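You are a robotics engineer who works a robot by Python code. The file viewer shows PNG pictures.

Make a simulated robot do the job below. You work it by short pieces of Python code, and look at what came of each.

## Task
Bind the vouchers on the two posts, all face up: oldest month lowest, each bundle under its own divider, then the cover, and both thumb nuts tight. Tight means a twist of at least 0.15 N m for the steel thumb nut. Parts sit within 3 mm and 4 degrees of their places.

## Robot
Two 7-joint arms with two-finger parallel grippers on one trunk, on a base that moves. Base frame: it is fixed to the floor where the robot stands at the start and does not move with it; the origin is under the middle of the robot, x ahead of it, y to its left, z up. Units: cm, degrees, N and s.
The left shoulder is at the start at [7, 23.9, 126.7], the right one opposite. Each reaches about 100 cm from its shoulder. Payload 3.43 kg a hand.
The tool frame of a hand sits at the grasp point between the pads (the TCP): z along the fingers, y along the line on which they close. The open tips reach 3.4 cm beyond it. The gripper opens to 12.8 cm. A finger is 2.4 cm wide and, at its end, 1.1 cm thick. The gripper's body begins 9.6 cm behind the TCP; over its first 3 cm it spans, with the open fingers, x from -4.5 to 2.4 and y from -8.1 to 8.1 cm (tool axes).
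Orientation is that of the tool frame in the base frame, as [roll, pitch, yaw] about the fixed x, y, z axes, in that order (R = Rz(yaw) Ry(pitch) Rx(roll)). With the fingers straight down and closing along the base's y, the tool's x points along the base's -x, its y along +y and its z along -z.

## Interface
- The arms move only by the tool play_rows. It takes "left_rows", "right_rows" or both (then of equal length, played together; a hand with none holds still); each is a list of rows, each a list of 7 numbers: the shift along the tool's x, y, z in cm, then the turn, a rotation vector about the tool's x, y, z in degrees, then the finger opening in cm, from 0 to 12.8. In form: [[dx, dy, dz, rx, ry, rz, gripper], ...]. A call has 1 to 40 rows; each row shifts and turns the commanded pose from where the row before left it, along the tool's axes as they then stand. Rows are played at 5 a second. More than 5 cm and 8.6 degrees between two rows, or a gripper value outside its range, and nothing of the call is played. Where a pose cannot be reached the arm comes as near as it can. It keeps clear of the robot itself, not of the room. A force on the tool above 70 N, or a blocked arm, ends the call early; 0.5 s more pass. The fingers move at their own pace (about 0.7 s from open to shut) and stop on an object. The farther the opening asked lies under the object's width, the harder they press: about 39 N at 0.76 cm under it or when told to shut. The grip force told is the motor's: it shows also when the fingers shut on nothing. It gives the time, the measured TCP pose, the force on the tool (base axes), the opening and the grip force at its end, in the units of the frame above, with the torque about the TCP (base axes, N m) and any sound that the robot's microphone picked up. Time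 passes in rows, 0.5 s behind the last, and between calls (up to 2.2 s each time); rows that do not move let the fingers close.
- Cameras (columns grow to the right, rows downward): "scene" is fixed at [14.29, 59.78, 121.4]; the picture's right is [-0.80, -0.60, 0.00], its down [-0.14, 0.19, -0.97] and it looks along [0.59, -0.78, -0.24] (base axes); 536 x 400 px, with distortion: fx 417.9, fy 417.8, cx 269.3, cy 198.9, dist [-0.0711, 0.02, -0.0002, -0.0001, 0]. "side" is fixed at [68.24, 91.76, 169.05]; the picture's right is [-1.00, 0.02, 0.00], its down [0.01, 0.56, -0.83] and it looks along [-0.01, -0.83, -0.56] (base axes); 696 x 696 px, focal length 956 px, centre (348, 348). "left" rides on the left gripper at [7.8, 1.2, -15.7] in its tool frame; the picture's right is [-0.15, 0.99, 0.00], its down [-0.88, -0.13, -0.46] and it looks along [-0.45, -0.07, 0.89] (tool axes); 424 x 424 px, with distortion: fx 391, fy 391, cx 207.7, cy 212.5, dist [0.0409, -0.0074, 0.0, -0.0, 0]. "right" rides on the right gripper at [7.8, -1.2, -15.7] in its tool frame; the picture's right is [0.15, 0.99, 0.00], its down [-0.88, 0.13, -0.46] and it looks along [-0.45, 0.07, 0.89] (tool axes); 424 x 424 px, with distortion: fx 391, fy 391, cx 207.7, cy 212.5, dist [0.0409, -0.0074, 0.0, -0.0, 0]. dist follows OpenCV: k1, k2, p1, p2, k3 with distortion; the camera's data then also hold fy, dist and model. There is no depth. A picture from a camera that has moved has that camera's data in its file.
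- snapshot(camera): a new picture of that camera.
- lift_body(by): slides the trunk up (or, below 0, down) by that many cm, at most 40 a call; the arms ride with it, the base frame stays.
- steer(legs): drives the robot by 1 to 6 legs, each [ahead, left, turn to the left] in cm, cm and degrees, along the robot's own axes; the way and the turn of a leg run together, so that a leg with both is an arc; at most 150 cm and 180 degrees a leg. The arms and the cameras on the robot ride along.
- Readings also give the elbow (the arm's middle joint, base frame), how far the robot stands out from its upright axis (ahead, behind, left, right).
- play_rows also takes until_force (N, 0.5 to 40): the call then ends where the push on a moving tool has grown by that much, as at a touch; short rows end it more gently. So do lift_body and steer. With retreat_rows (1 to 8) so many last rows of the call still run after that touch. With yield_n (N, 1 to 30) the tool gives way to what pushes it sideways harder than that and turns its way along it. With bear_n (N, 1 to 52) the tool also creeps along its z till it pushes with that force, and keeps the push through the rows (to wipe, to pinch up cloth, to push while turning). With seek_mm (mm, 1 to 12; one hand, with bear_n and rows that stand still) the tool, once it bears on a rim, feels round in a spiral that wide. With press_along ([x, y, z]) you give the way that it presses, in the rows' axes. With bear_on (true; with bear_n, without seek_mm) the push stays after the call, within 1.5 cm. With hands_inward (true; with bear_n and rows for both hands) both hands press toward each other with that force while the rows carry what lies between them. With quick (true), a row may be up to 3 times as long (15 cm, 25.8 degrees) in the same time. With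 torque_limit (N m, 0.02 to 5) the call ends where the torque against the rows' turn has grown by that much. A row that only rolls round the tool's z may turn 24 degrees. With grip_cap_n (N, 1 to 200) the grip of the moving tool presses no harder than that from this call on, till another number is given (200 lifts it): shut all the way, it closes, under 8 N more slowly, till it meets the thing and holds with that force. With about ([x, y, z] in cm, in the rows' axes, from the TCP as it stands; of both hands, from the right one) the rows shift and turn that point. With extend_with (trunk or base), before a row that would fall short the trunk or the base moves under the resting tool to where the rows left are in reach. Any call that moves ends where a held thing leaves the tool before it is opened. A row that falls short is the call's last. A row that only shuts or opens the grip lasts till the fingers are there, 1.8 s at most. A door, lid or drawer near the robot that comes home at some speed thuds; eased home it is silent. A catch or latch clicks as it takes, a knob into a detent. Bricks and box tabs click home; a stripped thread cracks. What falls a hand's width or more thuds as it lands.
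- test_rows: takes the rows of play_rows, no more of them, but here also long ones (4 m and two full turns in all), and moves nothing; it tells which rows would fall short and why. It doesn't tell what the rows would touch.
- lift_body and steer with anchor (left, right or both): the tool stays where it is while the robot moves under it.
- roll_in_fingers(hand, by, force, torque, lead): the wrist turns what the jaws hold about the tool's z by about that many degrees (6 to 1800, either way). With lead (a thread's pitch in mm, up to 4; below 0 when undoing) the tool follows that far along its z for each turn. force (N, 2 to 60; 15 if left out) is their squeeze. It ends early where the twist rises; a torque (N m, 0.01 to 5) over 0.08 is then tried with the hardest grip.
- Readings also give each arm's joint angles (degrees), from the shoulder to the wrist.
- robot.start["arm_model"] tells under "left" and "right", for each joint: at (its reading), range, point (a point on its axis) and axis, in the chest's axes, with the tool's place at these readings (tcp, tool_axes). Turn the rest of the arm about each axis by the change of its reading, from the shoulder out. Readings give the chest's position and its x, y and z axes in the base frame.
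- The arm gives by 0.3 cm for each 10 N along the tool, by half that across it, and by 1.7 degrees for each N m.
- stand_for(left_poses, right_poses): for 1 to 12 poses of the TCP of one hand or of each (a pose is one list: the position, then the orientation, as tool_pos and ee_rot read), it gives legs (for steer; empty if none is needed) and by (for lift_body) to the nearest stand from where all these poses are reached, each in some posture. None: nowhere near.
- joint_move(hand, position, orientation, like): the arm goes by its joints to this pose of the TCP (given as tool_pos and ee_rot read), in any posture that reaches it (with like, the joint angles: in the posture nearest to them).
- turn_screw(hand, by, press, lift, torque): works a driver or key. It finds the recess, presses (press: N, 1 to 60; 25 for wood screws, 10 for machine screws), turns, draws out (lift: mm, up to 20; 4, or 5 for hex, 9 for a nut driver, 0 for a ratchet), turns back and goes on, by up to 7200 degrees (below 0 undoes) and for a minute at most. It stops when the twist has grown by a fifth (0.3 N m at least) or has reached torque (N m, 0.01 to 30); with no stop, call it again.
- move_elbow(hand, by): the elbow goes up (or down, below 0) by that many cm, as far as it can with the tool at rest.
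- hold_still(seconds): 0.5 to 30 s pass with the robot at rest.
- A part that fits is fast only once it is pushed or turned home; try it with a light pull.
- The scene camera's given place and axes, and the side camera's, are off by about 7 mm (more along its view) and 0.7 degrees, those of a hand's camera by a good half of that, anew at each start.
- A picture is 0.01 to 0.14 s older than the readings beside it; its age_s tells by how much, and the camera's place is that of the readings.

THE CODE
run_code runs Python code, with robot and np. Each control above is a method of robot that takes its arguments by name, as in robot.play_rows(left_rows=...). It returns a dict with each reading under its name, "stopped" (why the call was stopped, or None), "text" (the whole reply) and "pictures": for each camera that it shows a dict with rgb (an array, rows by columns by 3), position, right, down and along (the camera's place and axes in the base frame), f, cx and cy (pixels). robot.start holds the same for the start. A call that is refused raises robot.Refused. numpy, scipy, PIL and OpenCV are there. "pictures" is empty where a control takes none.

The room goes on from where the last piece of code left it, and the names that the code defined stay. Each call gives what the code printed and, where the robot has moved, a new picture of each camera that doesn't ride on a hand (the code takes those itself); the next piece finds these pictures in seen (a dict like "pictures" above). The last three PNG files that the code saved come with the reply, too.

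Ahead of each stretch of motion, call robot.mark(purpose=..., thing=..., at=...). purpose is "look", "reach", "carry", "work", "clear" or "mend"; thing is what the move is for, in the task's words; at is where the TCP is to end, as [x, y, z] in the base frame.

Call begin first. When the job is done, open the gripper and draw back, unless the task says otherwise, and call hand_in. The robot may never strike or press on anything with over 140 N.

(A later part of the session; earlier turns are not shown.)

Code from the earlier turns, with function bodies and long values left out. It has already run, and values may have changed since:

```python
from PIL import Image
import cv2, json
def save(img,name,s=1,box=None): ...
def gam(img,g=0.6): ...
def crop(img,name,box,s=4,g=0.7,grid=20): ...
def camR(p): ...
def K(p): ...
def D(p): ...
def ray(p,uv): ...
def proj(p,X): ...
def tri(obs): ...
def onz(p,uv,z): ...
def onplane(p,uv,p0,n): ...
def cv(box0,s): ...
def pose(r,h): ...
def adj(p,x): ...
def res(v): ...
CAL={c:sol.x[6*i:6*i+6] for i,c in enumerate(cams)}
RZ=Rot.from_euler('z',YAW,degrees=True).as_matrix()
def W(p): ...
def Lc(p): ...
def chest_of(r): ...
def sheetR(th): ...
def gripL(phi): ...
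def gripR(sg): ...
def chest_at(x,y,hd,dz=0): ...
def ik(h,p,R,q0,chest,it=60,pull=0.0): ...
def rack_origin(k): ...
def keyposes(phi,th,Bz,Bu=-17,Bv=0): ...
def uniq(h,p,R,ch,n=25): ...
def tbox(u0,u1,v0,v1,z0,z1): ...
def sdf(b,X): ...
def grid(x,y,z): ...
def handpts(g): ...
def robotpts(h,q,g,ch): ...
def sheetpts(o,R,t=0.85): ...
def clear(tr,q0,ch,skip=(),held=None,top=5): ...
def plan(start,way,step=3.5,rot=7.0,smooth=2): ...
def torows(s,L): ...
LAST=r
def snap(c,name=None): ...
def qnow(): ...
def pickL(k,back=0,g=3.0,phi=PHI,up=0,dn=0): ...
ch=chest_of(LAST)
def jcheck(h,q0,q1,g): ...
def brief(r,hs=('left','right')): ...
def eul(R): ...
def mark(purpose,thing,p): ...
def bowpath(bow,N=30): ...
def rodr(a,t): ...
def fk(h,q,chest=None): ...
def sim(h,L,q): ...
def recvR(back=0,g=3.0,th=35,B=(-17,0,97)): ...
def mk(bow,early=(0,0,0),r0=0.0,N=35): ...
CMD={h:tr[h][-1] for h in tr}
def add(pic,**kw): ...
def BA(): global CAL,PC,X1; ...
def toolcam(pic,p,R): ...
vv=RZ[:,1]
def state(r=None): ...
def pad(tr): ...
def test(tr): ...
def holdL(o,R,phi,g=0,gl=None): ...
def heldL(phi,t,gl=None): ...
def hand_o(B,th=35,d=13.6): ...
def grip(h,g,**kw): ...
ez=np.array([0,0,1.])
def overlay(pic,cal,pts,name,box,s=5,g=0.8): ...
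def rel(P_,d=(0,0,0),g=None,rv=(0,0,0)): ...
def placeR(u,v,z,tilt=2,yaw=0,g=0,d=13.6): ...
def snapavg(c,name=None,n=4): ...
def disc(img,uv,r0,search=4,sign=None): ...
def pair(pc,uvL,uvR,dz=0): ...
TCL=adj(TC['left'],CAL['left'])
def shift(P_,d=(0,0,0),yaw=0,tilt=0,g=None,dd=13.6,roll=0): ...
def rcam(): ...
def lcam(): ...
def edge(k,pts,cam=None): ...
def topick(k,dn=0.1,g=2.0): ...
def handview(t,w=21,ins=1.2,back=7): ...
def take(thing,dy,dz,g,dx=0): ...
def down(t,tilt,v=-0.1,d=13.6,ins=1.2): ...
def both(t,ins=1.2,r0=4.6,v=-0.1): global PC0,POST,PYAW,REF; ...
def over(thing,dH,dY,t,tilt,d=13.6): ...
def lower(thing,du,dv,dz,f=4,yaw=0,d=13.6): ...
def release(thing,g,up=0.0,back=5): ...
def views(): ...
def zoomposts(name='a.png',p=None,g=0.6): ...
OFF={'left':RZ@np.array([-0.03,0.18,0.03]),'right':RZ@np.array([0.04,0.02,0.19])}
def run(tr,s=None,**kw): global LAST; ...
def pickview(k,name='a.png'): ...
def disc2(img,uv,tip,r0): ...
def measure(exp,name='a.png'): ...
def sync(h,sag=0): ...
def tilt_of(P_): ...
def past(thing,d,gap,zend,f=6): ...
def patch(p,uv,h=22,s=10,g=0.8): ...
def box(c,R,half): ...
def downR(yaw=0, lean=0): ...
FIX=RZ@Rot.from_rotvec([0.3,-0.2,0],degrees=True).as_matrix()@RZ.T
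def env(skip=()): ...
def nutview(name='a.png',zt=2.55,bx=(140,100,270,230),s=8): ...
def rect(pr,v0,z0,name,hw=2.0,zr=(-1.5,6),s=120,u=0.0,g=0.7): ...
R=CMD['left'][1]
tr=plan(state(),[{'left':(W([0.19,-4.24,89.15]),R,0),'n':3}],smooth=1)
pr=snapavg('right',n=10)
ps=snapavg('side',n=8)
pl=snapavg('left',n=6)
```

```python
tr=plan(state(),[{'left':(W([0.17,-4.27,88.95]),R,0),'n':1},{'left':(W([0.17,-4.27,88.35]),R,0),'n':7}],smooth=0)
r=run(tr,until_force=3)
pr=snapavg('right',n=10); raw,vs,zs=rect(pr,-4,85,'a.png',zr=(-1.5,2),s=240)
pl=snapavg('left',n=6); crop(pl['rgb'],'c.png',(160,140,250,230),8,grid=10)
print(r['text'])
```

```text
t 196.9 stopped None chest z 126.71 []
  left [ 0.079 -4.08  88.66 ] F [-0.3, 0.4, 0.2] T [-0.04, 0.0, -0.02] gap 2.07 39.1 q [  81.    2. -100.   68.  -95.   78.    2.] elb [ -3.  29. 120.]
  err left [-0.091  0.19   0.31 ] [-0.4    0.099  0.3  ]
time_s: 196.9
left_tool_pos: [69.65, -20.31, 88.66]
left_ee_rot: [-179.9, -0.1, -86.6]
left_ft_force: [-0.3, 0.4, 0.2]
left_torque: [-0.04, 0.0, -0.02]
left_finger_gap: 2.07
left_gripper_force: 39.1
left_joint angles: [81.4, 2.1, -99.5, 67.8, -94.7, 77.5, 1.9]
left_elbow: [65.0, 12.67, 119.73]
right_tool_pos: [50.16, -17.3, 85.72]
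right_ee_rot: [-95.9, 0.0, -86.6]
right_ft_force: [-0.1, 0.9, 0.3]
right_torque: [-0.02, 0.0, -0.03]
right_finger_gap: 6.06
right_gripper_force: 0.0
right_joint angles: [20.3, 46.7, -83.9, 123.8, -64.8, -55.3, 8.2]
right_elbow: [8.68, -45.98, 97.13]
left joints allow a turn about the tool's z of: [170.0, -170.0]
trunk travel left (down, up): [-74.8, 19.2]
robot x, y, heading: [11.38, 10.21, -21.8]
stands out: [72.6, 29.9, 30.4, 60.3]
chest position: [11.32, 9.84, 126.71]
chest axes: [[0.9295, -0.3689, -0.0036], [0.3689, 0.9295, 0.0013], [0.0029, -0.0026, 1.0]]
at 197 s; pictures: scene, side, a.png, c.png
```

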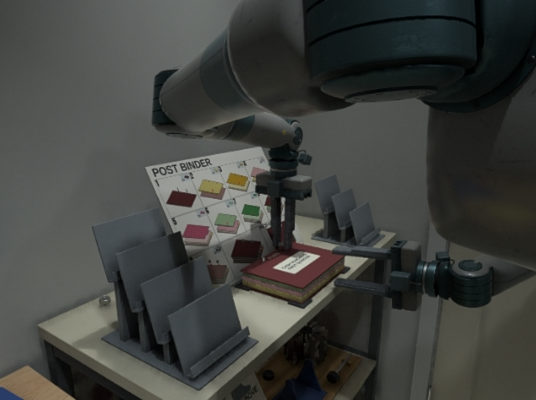

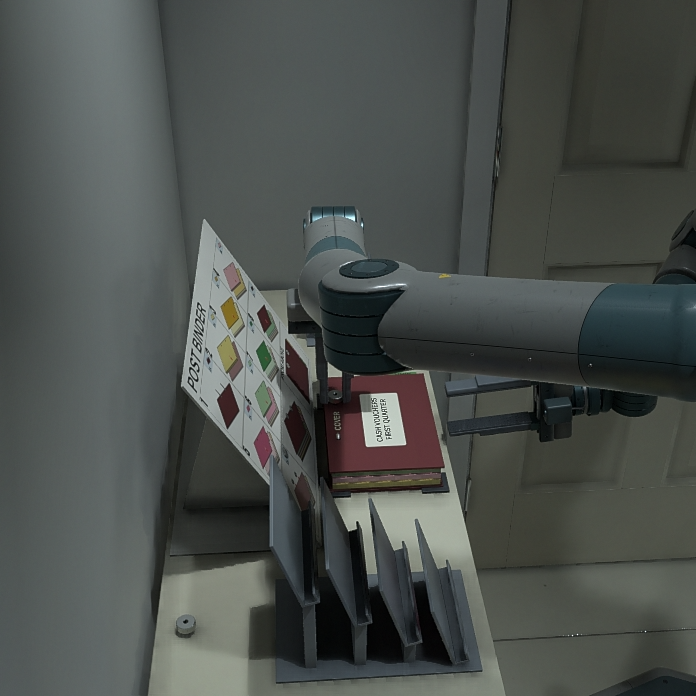

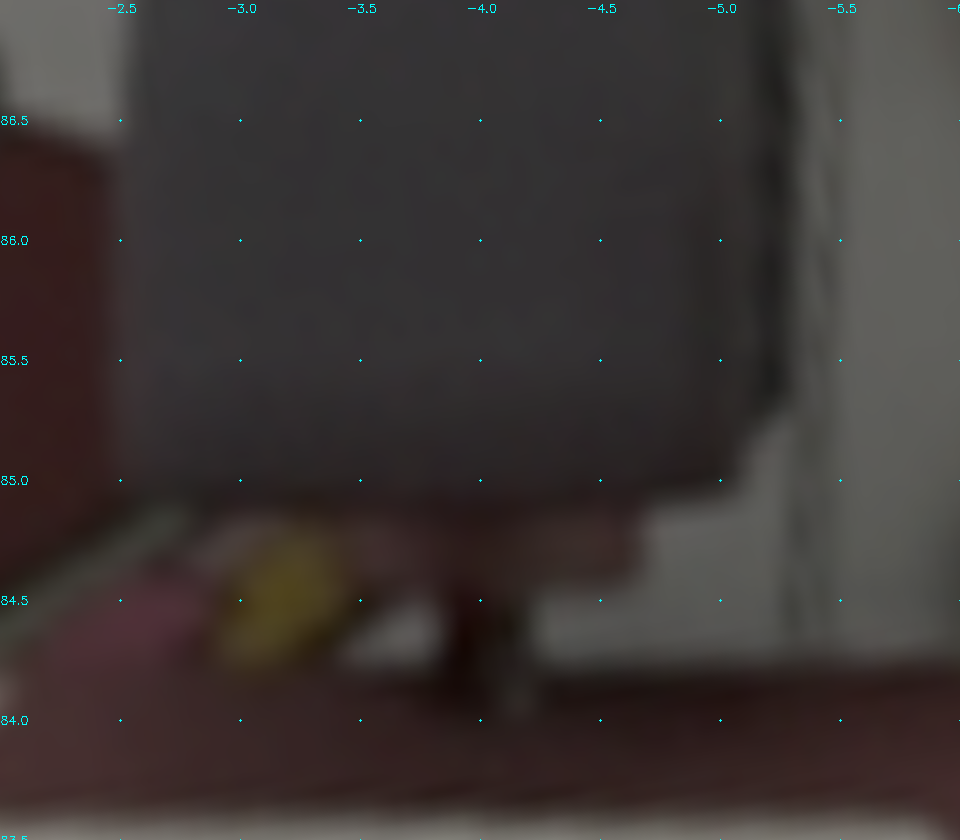

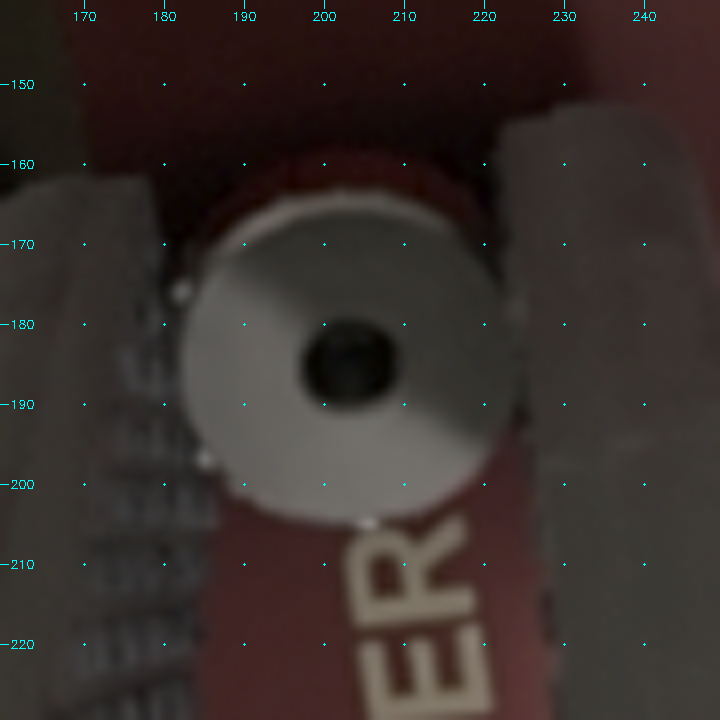

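```python
tr=plan(state(),[{'left':(W([0.17,-4.27,87.9]),R,0),'n':7}],smooth=0)
r=run(tr,until_force=2.5)
pr=snapavg('right',n=10); raw,vs,zs=rect(pr,-4,85,'a.png',zr=(-1.5,2),s=240)
pl=snapavg('left',n=6); crop(pl['rgb'],'c.png',(160,140,250,230),8,grid=10)
```

```text
t 198.3 stopped stopped in row 4 (left hand): the force on the tool changed by as much as was asked; the commanded pose now lies on the row's line, as far along as the tool got chest z 126.71 []
  left [ 0.012 -4.027 88.27 ] F [-0.2, 0.8, -0.2] T [0.05, 0.03, 0.05] gap 2.07 39.0 q [  81.    2. -100.   67.  -95.   77.    2.] elb [ -3.  29. 120.]
  short by [ 0.    0.   -0.32]
  err left [-0.158  0.243  0.05 ] [-0.301  0.199  0.3  ]
at 198 s; pictures: scene, side, a.png, c.png
```

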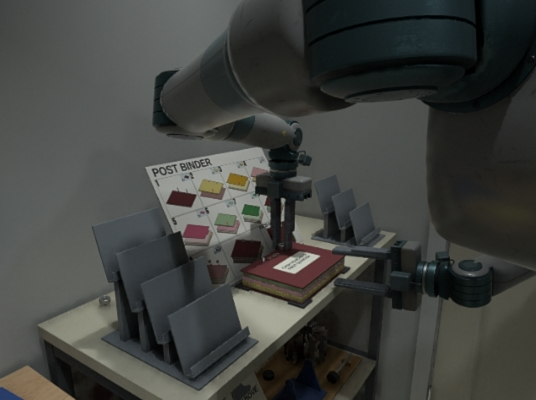

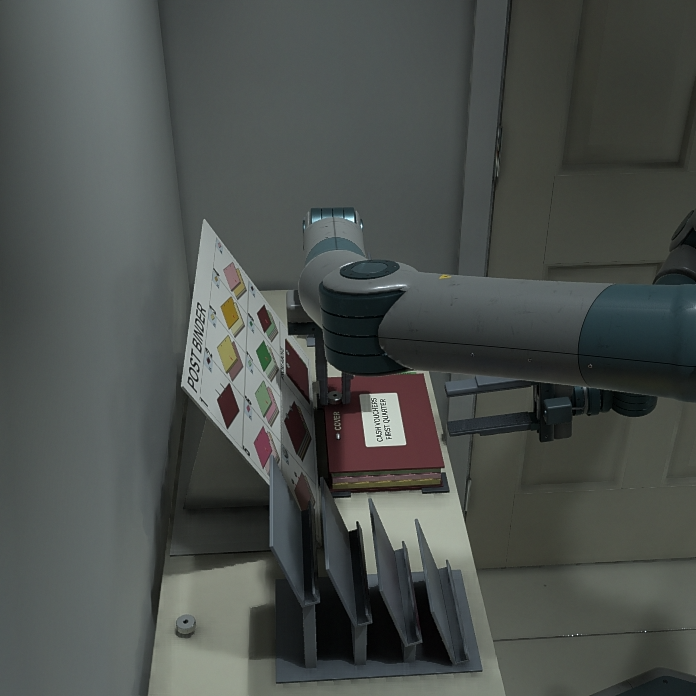

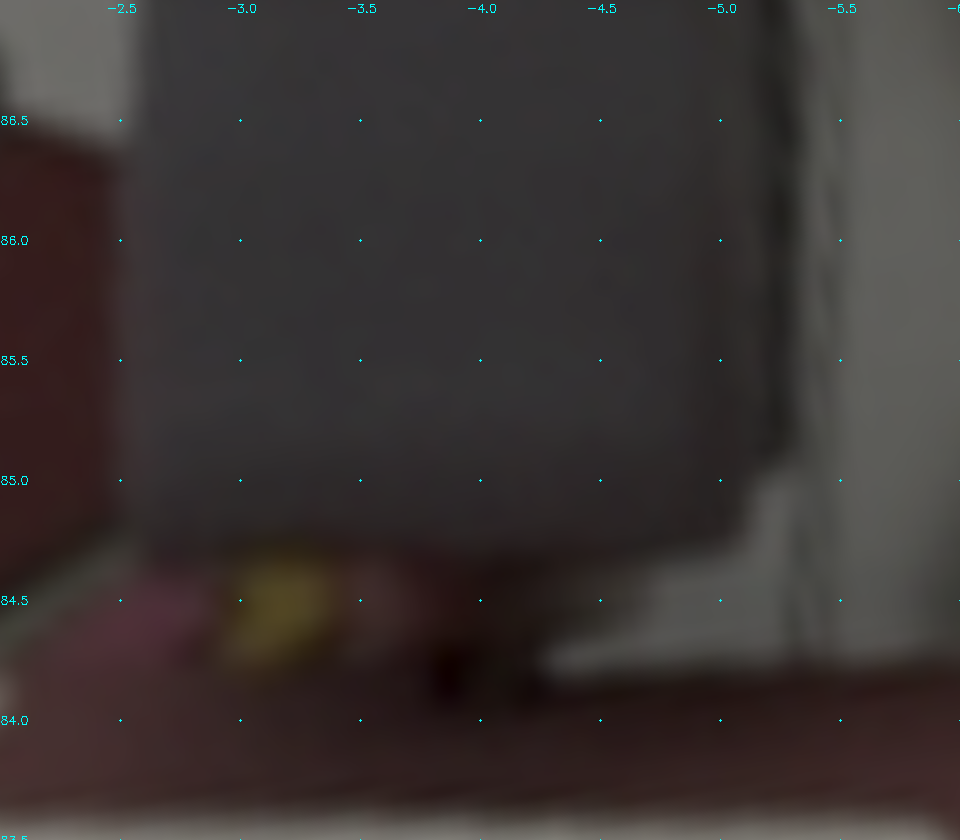

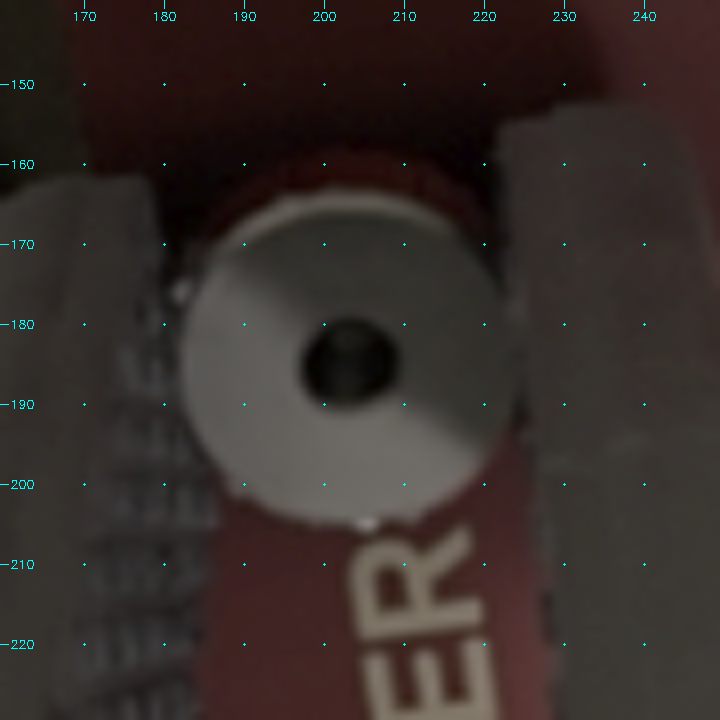

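```python
mark('work','first thumb nut',W([0.05,-4.1,87.9]))
r=robot.roll_in_fingers(hand='left',by=1800,lead=0.8,torque=0.25)
LAST={**LAST,**r}; print(r['text']); brief(r,('left',))
pr=snapavg('right',n=10); raw,vs,zs=rect(pr,-4,85,'a.png',zr=(-1.5,2),hw=3,s=160)
pl=snapavg('left',n=6); crop(pl['rgb'],'c.png',(140,120,270,250),7,grid=10)
```

```text
time_s: 256.1
left_tool_pos: [69.63, -20.53, 87.9]
left_ee_rot: [179.8, -0.5, 123.1]
left_ft_force: [-0.7, 0.1, 0.2]
left_mean force: [-0.42, 0.22, 0.15]
left_torque: [0.03, 0.0, 0.0]
left_finger_gap: 3.33
left_gripper_force: 0.1
left_joint angles: [81.2, 1.4, -100.3, 66.3, -94.1, 77.3, -149.0]
left_elbow: [64.85, 11.95, 119.69]
right_tool_pos: [50.16, -17.3, 85.73]
right_ee_rot: [-95.9, 0.0, -86.6]
right_ft_force: [-0.5, 0.2, -0.9]
right_mean force: [0.0, 0.41, -0.12]
right_torque: [-0.05, 0.01, 0.0]
right_finger_gap: 6.06
right_gripper_force: 0.1
right_joint angles: [20.3, 46.7, -83.9, 123.8, -64.7, -55.3, 8.2]
right_elbow: [8.68, -45.98, 97.13]
trunk travel left (down, up): [-74.8, 19.2]
robot x, y, heading: [11.38, 10.21, -21.8]
stands out: [71.6, 29.9, 30.2, 60.3]
chest position: [11.33, 9.83, 126.71]
chest axes: [[0.9295, -0.3689, -0.0036], [0.3689, 0.9295, 0.0014], [0.0029, -0.0026, 1.0]]
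fingers rolled: 1410.0
strokes: 9
t 256.1 stopped None chest z 126.71 []
  left [ 0.048 -4.299 87.9  ] F [-0.7, 0.1, 0.2] T [0.03, 0.0, 0.0] gap 3.33 0.1 q [  81.    1. -100.   66.  -94.   77. -149.] elb [ -3.  28. 120.]
at 256 s; pictures: scene, side, a.png, c.png
```

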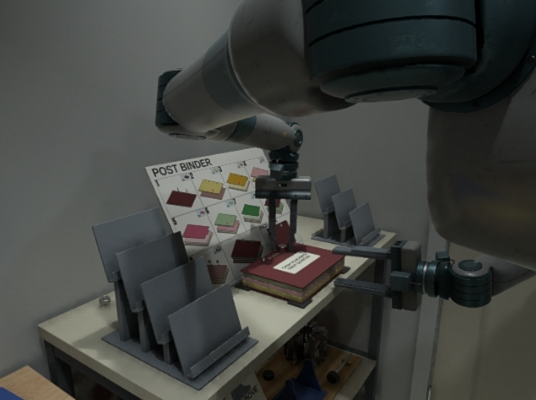

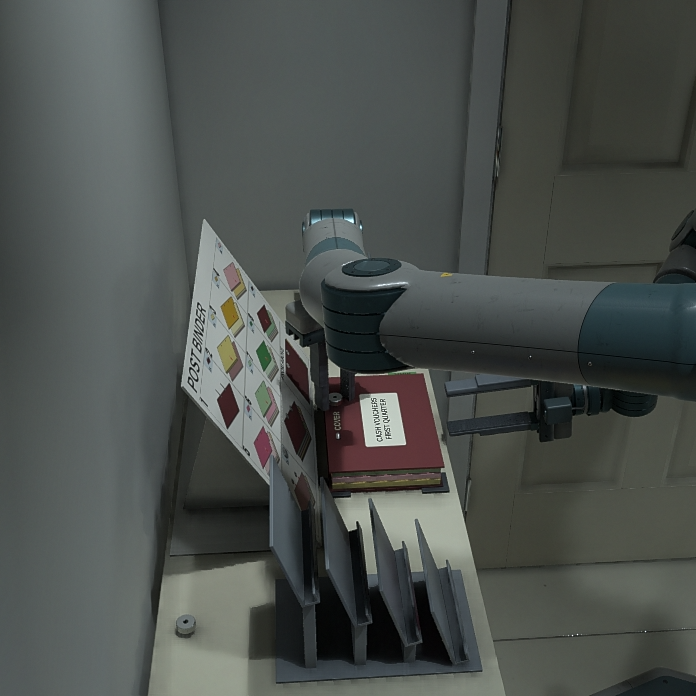

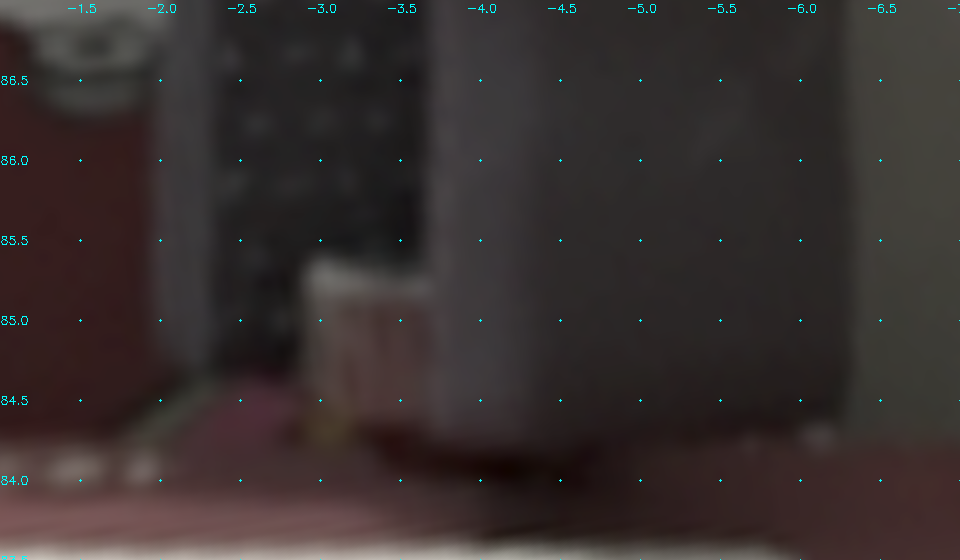

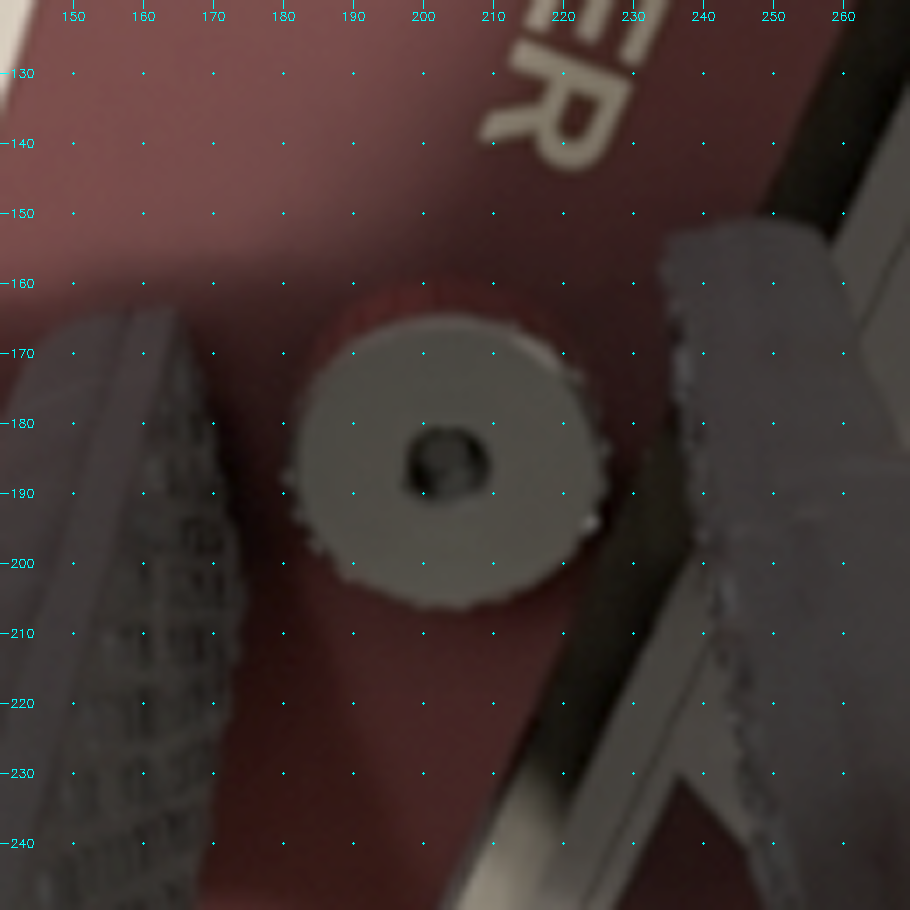

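```python
print({k:v for k,v in r.items() if not k.startswith(('left','right','text','pictures'))})
r=robot.roll_in_fingers(hand='left',by=720,lead=0.8,torque=0.25)
LAST={**LAST,**r}; print(r['text']); brief(r,('left',))
pr=snapavg('right',n=10); raw,vs,zs=rect(pr,-4,85,'a.png',zr=(-1.5,2),hw=3,s=160)
pl=snapavg('left',n=6); crop(pl['rgb'],'c.png',(140,120,270,250),7,grid=10)
```

```text
{'stopped': None, 'time_s': 256.1, 'trunk travel left (down, up)': [-74.8, 19.2], 'robot x, y, heading': [11.38, 10.21, -21.8], 'stands out': [71.6, 29.9, 30.2, 60.3], 'chest position': [11.33, 9.83, 126.71], 'chest axes': [[0.9295, -0.3689, -0.0036], [0.3689, 0.9295, 0.0014], [0.0029, -0.0026, 1.0]], 'fingers rolled': 1410.0, 'strokes': 9}
time_s: 297.3
left_tool_pos: [69.64, -20.53, 87.82]
left_ee_rot: [179.9, 1.0, -104.5]
left_ft_force: [0.5, -0.4, 0.3]
left_mean force: [-0.05, 1.03, 0.19]
left_torque: [0.01, 0.0, 0.0]
left_finger_gap: 3.38
left_gripper_force: 0.2
left_joint angles: [79.4, 1.2, -97.1, 65.7, -97.1, 79.8, -16.9]
left_elbow: [64.57, 12.11, 118.51]
right_tool_pos: [50.16, -17.33, 85.71]
right_ee_rot: [-95.9, 0.0, -86.6]
right_ft_force: [0.0, 1.1, 0.8]
right_mean force: [-0.24, 0.29, 0.33]
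right_torque: [0.0, 0.0, 0.0]
right_finger_gap: 6.06
right_gripper_force: 0.1
right_joint angles: [20.3, 46.7, -83.9, 123.8, -64.7, -55.3, 8.2]
right_elbow: [8.68, -45.98, 97.13]
trunk travel left (down, up): [-74.8, 19.2]
robot x, y, heading: [11.38, 10.21, -21.9]
stands out: [72.6, 29.9, 30.1, 60.3]
chest position: [11.32, 9.82, 126.71]
chest axes: [[0.9294, -0.369, -0.0037], [0.369, 0.9294, 0.0015], [0.0029, -0.0027, 1.0]]
fingers rolled: 432.0
strokes: 7
stopped: the twist at the wrist rose to the torque asked for
t 297.3 stopped the twist at the wrist rose to the torque asked for chest z 126.71 []
  left [ 0.058 -4.299 87.82 ] F [0.5, -0.4, 0.3] T [0.01, 0.0, 0.0] gap 3.38 0.2 q [ 79.   1. -97.  66. -97.  80. -17.] elb [ -3.  29. 119.]
at 297 s; pictures: scene, side, a.png, c.png
```

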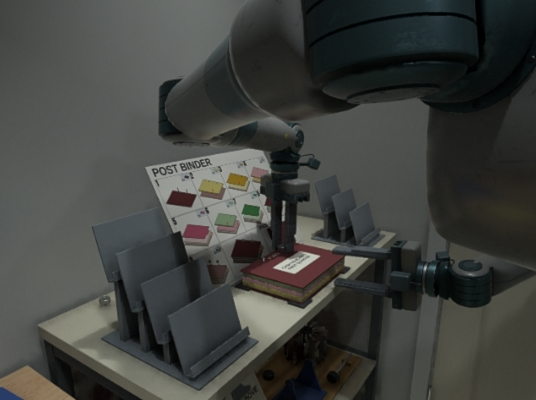

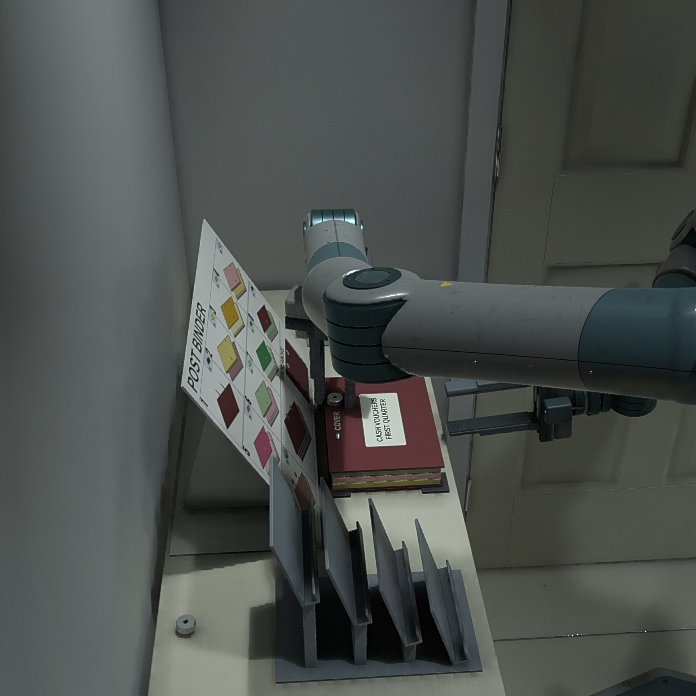

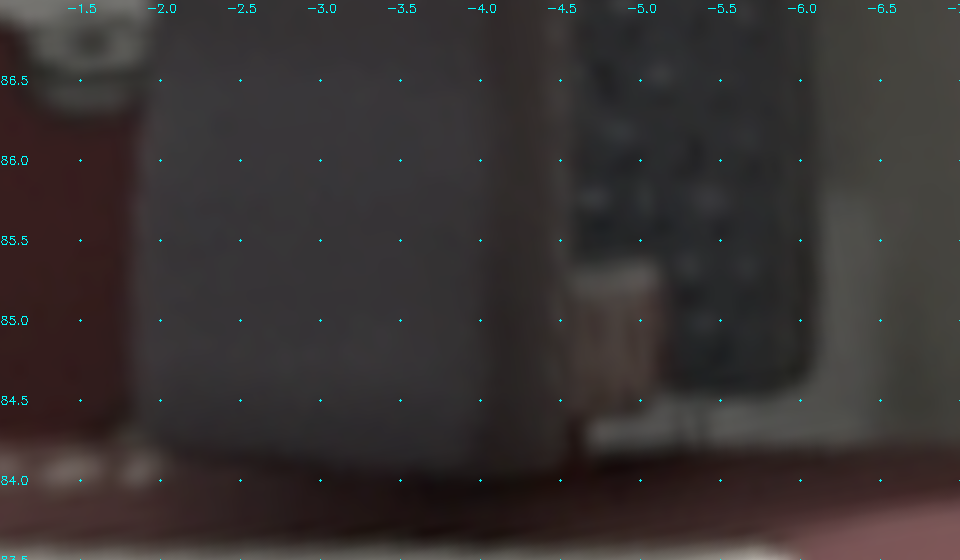

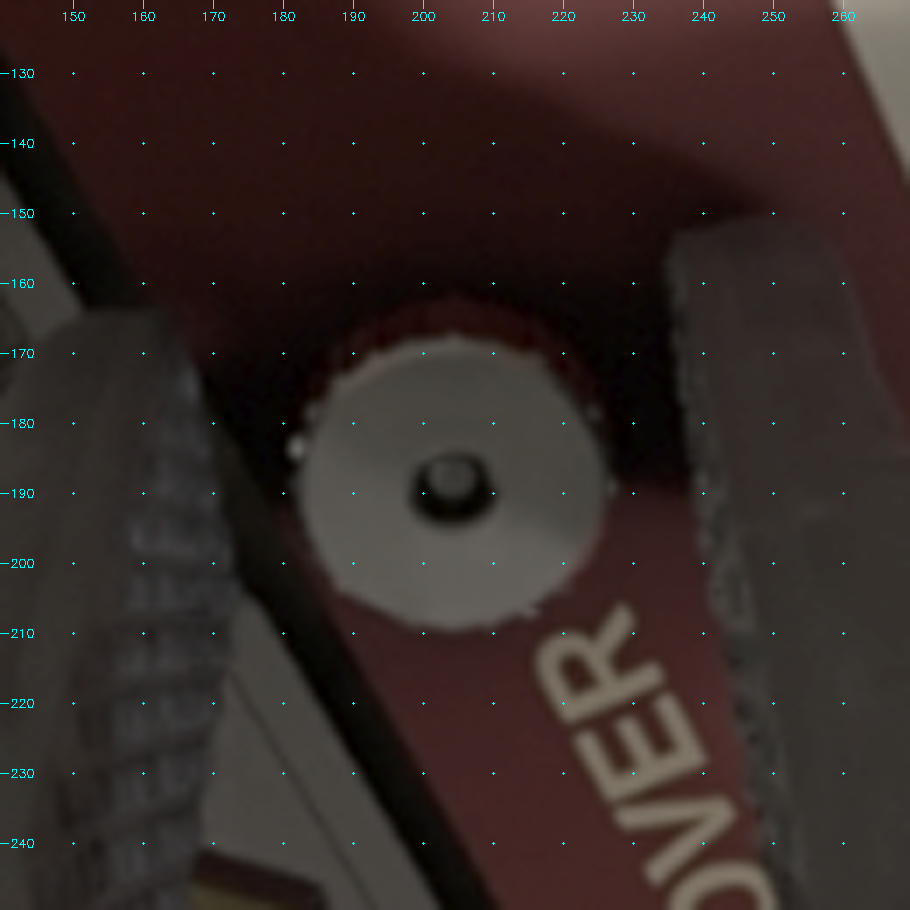

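```python
print(OFF, ch)
ps=snapavg('side',n=8); crop(ps['rgb'],'a.png',(120,460,400,696),4)
pc=snapavg('scene',n=8); crop(pc['rgb'],'b.png',(0,180,260,400),4)
```

```text
{'left': array([-0.213,  0.229,  0.05 ]), 'right': array([ 0.073, -0.056,  0.03 ])} (array([ 11.25,   9.78, 126.55]), array([[ 0.929,  0.369,  0.003],
       [-0.369,  0.929, -0.003],
       [-0.004,  0.002,  1.   ]]))
at 297 s; pictures: a.png, b.png
```

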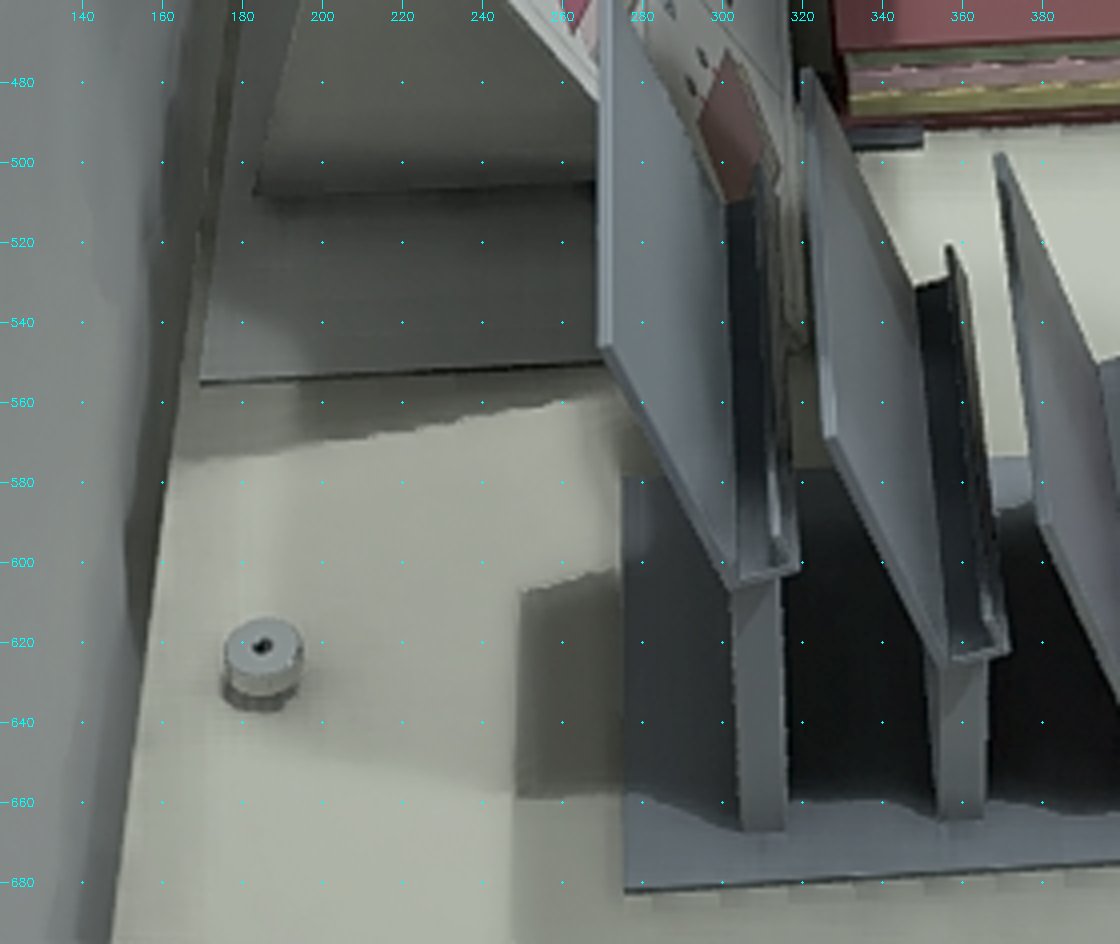

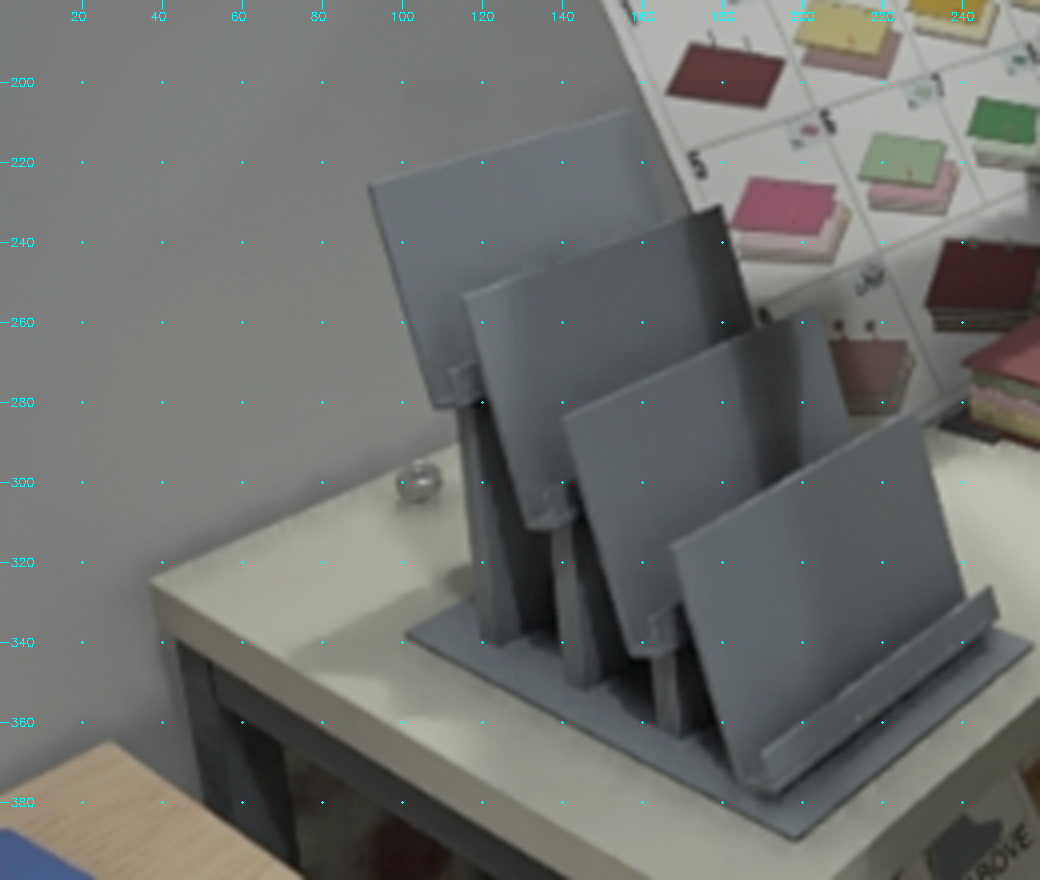

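```python
print(list(env().keys()))
sA=adj(ps,CAL['side']); sC=adj(pc,CAL['scene'])
```

```text
['table', 'wallB', 'wallR', 'wood', 'posts', 'board', 'sign', 'janB_sup', 'janB_lip', 'febB_sup', 'febB_lip', 'marB_sup', 'marB_lip', 'janD_sup', 'janD_lip', 'marD_sup', 'marD_lip', 'febD_sup', 'febD_lip', 'cov_sup', 'cov_lip', 'stack']
at 297 s; pictures: none, as the robot has not moved
```

```python
def c4s(x,y): return (120+x/4-.5,460+y/4-.5)
def c4c(x,y): return (x/4-.5,180+y/4-.5)
for nm,a,b in [('rear top left corner',(604,345),(371,187)),('2nd top',(830,436),(464,297)),('nut top',(263,647),(418,473)),('plate corner',(626,893),(405,635))]:
    X,e=tri([(sA,np.array(c4s(*a))),(sC,np.array(c4c(*b)))]); print(nm,Lc(X),e)
sync('left'); CMD['left']=(CMD['left'][0],CMD['left'][1],3.4)
print(Lc(CMD['left'][0]), RZ.T@CMD['left'][1])
N2=np.array([19.35,32.3,80.8])
import io,contextlib
for yaw in (-60,-75,-90,-105,-120,-135):
  for lean in (0,4,8):
    Rg=FIX@downR(yaw,lean); pg=W(N2)-3.05*Rg[:,2]
    tr=plan(state(),[{'left':(W([0,0,100]),CMD['left'][1],3.4)},{'left':(W([10,30,108]),Rg,3.4)},{'left':(pg-22*Rg[:,2],Rg,3.6)},{'left':(pg,Rg,3.6)}])
    print('yaw',yaw,'lean',lean,'x',(RZ.T@Rg[:,0]).round(2)); clear(tr,qnow(),ch,skip=('table','stack','posts'),top=6)
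```

```text
1, -0.1]]
2nd top [ 2.97  40.273 96.944] [[0.0, -0.3], [-0.1, 0.1]]
nut top [19.311 32.597 81.27 ] [[0.0, -0.1], [-0.0, 0.0]]
plate corner [ 8.896 40.845 80.102] [[0.0, -0.3], [-0.1, 0.1]]
[ 0.258 -4.539 87.77 ] [[-0.302 -0.953  0.004]
 [-0.953  0.302  0.017]
 [-0.017  0.002 -1.   ]]
yaw -60 lean 0 x [-0.87 -0.5  -0.01]
rows 26 [(('left', 'body', 'wallB'), -1.2, 20), (('left', 'wrist', 'wallB'), -0.1, 24), (('left', 'flange', 'wallB'), 1.2, 22), (('left', 'cam', 'janD_sup'), 1.4, 25), (('left', 'fing', 'wallB'), 1.9, 25), (('left', 'fore', 'wallB'), 2.0, 25)]
left end [ 77.  42. -98.  75. -96.  72. -90.] min [ 77.   1. -98.  64. -96.  72. -90.] max [ 97.  47. -93. 101. -85.  92. -14.] err 0.0
yaw -60 lean 4 x [-0.86 -0.5  -0.07]
rows 26 [(('left', 'body', 'wallB'), -0.2, 25), (('left', 'cam', 'janD_sup'), -0.0, 25), (('left', 'wrist', 'wallB'), 1.8, 25), (('left', 'fing', 'wallB'), 2.1, 25), (('left', 'fing', 'sign'), 2.3, 0), (('left', 'flange', 'wallB'), 2.6, 25)]
left end [  77.   43.  -99.   80. -100.   69.  -85.] min [  77.    1.  -99.   64. -100.   69.  -85.] max [ 98.  48. -94. 104. -89.  90. -14.] err 0.0
yaw -60 lean 8 x [-0.86 -0.5  -0.13]
rows 25 [(('left', 'cam', 'janD_sup'), -1.4, 23), (('left', 'body', 'wallB'), 0.8, 24), (('left', 'fing', 'wallB'), 2.1, 24), (('left', 'fing', 'sign'), 2.3, 0), (('left', 'body', 'janD_sup'), 2.7, 21), (('left', 'fing', 'janD_sup'), 3.4, 12)]
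left end [  78.   44. -101.   84. -105.   67.  -80.] min [  78.    1. -101.   64. -105.   67.  -80.] max [ 99.  49. -94. 107. -90.  89. -14.] err 0.0
yaw -75 lean 0 x [-0.97 -0.26 -0.  ]
rows 26 [(('left', 'body', 'wallB'), -0.7, 22), (('left', 'wrist', 'wallB'), -0.1, 24), (('left', 'cam', 'janD_sup'), 0.6, 25), (('left', 'flange', 'wallB'), 1.2, 22), (('left', 'fore', 'wallB'), 2.0, 25), (('left', 'fing', 'sign'), 2.3, 0)]
left end [  77.   42.  -98.   75.  -96.   72. -105.] min [  77.    1.  -98.   64.  -96.   72. -105.] max [ 97.  47. -93. 101. -85.  92. -14.] err 0.0
yaw -75 lean 4 x [-0.96 -0.26 -0.07]
rows 26 [(('left', 'cam', 'janD_sup'), -0.8, 25), (('left', 'body', 'wallB'), 0.3, 25), (('left', 'wrist', 'wallB'), 1.8, 25), (('left', 'fing', 'sign'), 2.3, 0), (('left', 'flange', 'wallB'), 2.6, 25), (('left', 'fing', 'wallB'), 2.7, 25)]
left end [  78.   43. -100.   80. -100.   69. -100.] min [  78.    1. -100.   64. -100.   69. -100.] max [ 98.  48. -94. 104. -89.  90. -14.] err 0.0
yaw -75 lean 8 x [-0.96 -0.26 -0.14]
rows 25 [(('left', 'cam', 'janD_sup'), -2.1, 23), (('left', 'body', 'wallB'), 1.3, 24), (('left', 'fing', 'sign'), 2.3, 0), (('left', 'fing', 'wallB'), 2.7, 24), (('left', 'fing', 'janD_sup'), 3.4, 12), (('left', 'body', 'sign'), 3.5, 20)]
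left end [  78.   44. -101.   84. -105.   67.  -95.] min [  78.    1. -101.   64. -105.   67.  -95.] max [ 99.  49. -94. 107. -90.  89. -14.] err 0.0
yaw -90 lean 0 x [-1.  0. -0.]
rows 27 [(('left', 'wrist', 'wallB'), -0.1, 25), (('left', 'body', 'wallB'), 0.2, 26), (('left', 'cam', 'janD_sup'), 0.4, 26), (('left', 'flange', 'wallB'), 1.2, 23), (('left', 'fore', 'wallB'), 2.0, 26), (('left', 'fing', 'sign'), 2.3, 0)]
left end [  77.   42.  -98.   75.  -96.   72. -120.] min [  77.    1.  -98.   64.  -96.   72. -120.] max [ 97.  47. -93. 101. -85.  92. -14.] err 0.0
yaw -90 lean 4 x [-1.    0.   -0.07]
rows 27 [(('left', 'cam', 'janD_sup'), -1.1, 26), (('left', 'body', 'wallB'), 1.2, 26), (('left', 'wrist', 'wallB'), 1.8, 26), (('left', 'fing', 'sign'), 2.3, 0), (('left', 'flange', 'wallB'), 2.6, 26), (('left', 'fing', 'janD_sup'), 3.3, 12)]
left end [  78.   43. -100.   80. -100.   69. -115.] min [  78.    1. -100.   64. -100.   69. -115.] max [ 98.  48. -94. 104. -89.  90. -14.] err 0.0
yaw -90 lean 8 x [-0.99  0.   -0.14]
rows 26 [(('left', 'cam', 'janD_sup'), -2.3, 24), (('left', 'body', 'wallB'), 2.2, 25), (('left', 'fing', 'sign'), 2.3, 0), (('left', 'fing', 'janD_sup'), 3.3, 12), (('left', 'fing', 'wallB'), 3.4, 25), (('left', 'cam', 'janD_lip'), 3.7, 25)]
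left end [  78.   44. -101.   84. -105.   67. -110.] min [  78.    1. -101.   64. -105.   67. -110.] max [ 99.  49. -94. 107. -90.  89. -14.] err 0.0
yaw -105 lean 0 x [-0.97  0.26 -0.  ]
rows 29 [(('left', 'body', 'wallB'), -0.7, 25), (('left', 'wrist', 'wallB'), -0.1, 27), (('left', 'cam', 'janD_sup'), 0.6, 28), (('left', 'flange', 'wallB'), 1.2, 25), (('left', 'fore', 'wallB'), 2.0, 28), (('left', 'fing', 'sign'), 2.3, 0)]
left end [  77.   42.  -98.   75.  -96.   72. -135.] min [  77.    1.  -98.   64.  -96.   72. -135.] max [ 97.  47. -93. 101. -85.  92. -14.] err 0.0
yaw -105 lean 4 x [-0.96  0.26 -0.07]
rows 29 [(('left', 'cam', 'janD_sup'), -0.8, 28), (('left', 'body', 'wallB'), 0.3, 28), (('left', 'wrist', 'wallB'), 1.8, 28), (('left', 'fing', 'sign'), 2.3, 0), (('left', 'flange', 'wallB'), 2.6, 28), (('left', 'fing', 'wallB'), 2.7, 28)]
left end [  78.   43. -100.   80. -100.   69. -130.] min [  78.    1. -100.   64. -100.   69. -130.] max [ 98.  48. -94. 104. -88.  90. -14.] err 0.0
yaw -105 lean 8 x [-0.96  0.26 -0.14]
rows 28 [(('left', 'cam', 'janD_sup'), -2.1, 26), (('left', 'body', 'wallB'), 1.3, 27), (('left', 'fing', 'sign'), 2.3, 0), (('left', 'fing', 'wallB'), 2.7, 27), (('left', 'fing', 'janD_sup'), 3.3, 14), (('left', 'body', 'sign'), 3.5, 23)]
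left end [  79.   44. -102.   84. -105.   67. -125.] min [  79.    1. -102.   64. -105.   67. -125.] max [ 99.  49. -94. 107. -90.  89. -14.] err 0.0
yaw -120 lean 0 x [-0.87  0.5  -0.  ]
rows 31 [(('left', 'body', 'wallB'), -1.2, 25), (('left', 'wrist', 'wallB'), -0.1, 29), (('left', 'flange', 'wallB'), 1.2, 27), (('left', 'cam', 'janD_sup'), 1.4, 30), (('left', 'fing', 'wallB'), 1.9, 30), (('left', 'fore', 'wallB'), 2.0, 30)]
left end [  77.   42.  -98.   75.  -96.   72. -150.] min [  77.    1.  -98.   64.  -96.   72. -150.] max [ 97.  47. -93. 101. -85.  92. -14.] err 0.0
yaw -120 lean 4 x [-0.86  0.5  -0.06]
rows 31 [(('left', 'body', 'wallB'), -0.2, 30), (('left', 'cam', 'janD_sup'), -0.0, 30), (('left', 'wrist', 'wallB'), 1.8, 30), (('left', 'fing', 'wallB'), 2.1, 30), (('left', 'fing', 'sign'), 2.3, 0), (('left', 'flange', 'wallB'), 2.6, 30)]
left end [  78.   43. -100.   80. -100.   69. -145.] min [  78.    1. -100.   64. -100.   69. -145.] max [ 98.  48. -94. 104. -88.  90. -14.] err 0.0
yaw -120 lean 8 x [-0.86  0.5  -0.12]
rows 30 [(('left', 'cam', 'janD_sup'), -1.4, 28), (('left', 'body', 'wallB'), 0.8, 29), (('left', 'fing', 'wallB'), 2.1, 29), (('left', 'fing', 'sign'), 2.3, 0), (('left', 'body', 'janD_sup'), 2.7, 27), (('left', 'fing', 'janD_sup'), 3.3, 15)]
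left end [  79.   44. -103.   84. -105.   66. -140.] min [  79.    1. -103.   64. -105.   66. -140.] max [ 99.  49. -94. 107. -90.  89. -14.] err 0.0
yaw -135 lean 0 x [-0.71  0.71  0.  ]
rows 33 [(('left', 'body', 'wallB'), -2.2, 30), (('left', 'wrist', 'wallB'), -0.1, 31), (('left', 'flange', 'wallB'), 1.2, 29), (('left', 'fing', 'wallB'), 1.3, 31), (('left', 'fore', 'wallB'), 2.0, 32), (('left', 'fing', 'sign'), 2.3, 0)]
left end [  77.   42.  -98.   75.  -96.   72. -165.] min [  77.    1.  -98.   64.  -96.   72. -165.] max [ 97.  47. -93. 101. -85.  92. -14.] err 0.0
yaw -135 lean 4 x [-0.71  0.71 -0.05]
rows 33 [(('left', 'body', 'wallB'), -1.3, 32), (('left', 'cam', 'janD_sup'), 1.2, 32), (('left', 'fing', 'wallB'), 1.6, 32), (('left', 'wrist', 'wallB'), 1.8, 32), (('left', 'fing', 'sign'), 2.3, 0), (('left', 'flange', 'wallB'), 2.6, 32)]
left end [  78.   43. -100.   80. -100.   69. -160.] min [  78.    1. -100.   64. -100.   69. -160.] max [ 98.  48. -94. 104. -88.  90. -14.] err 0.0
yaw -135 lean 8 x [-0.7   0.71 -0.1 ]
rows 32 [(('left', 'body', 'wallB'), -0.3, 31), (('left', 'cam', 'janD_sup'), -0.1, 31), (('left', 'fing', 'wallB'), 1.7, 31), (('left', 'body', 'janD_sup'), 1.7, 28), (('left', 'fing', 'sign'), 2.3, 0), (('left', 'fing', 'janD_sup'), 3.2, 17)]
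left end [  79.   44. -103.   84. -104.   66. -155.] min [  79.    1. -103.   64. -104.   66. -155.] max [100.  49. -94. 107. -89.  89. -14.] err 0.0
at 297 s; pictures: none, as the robot has not moved
```

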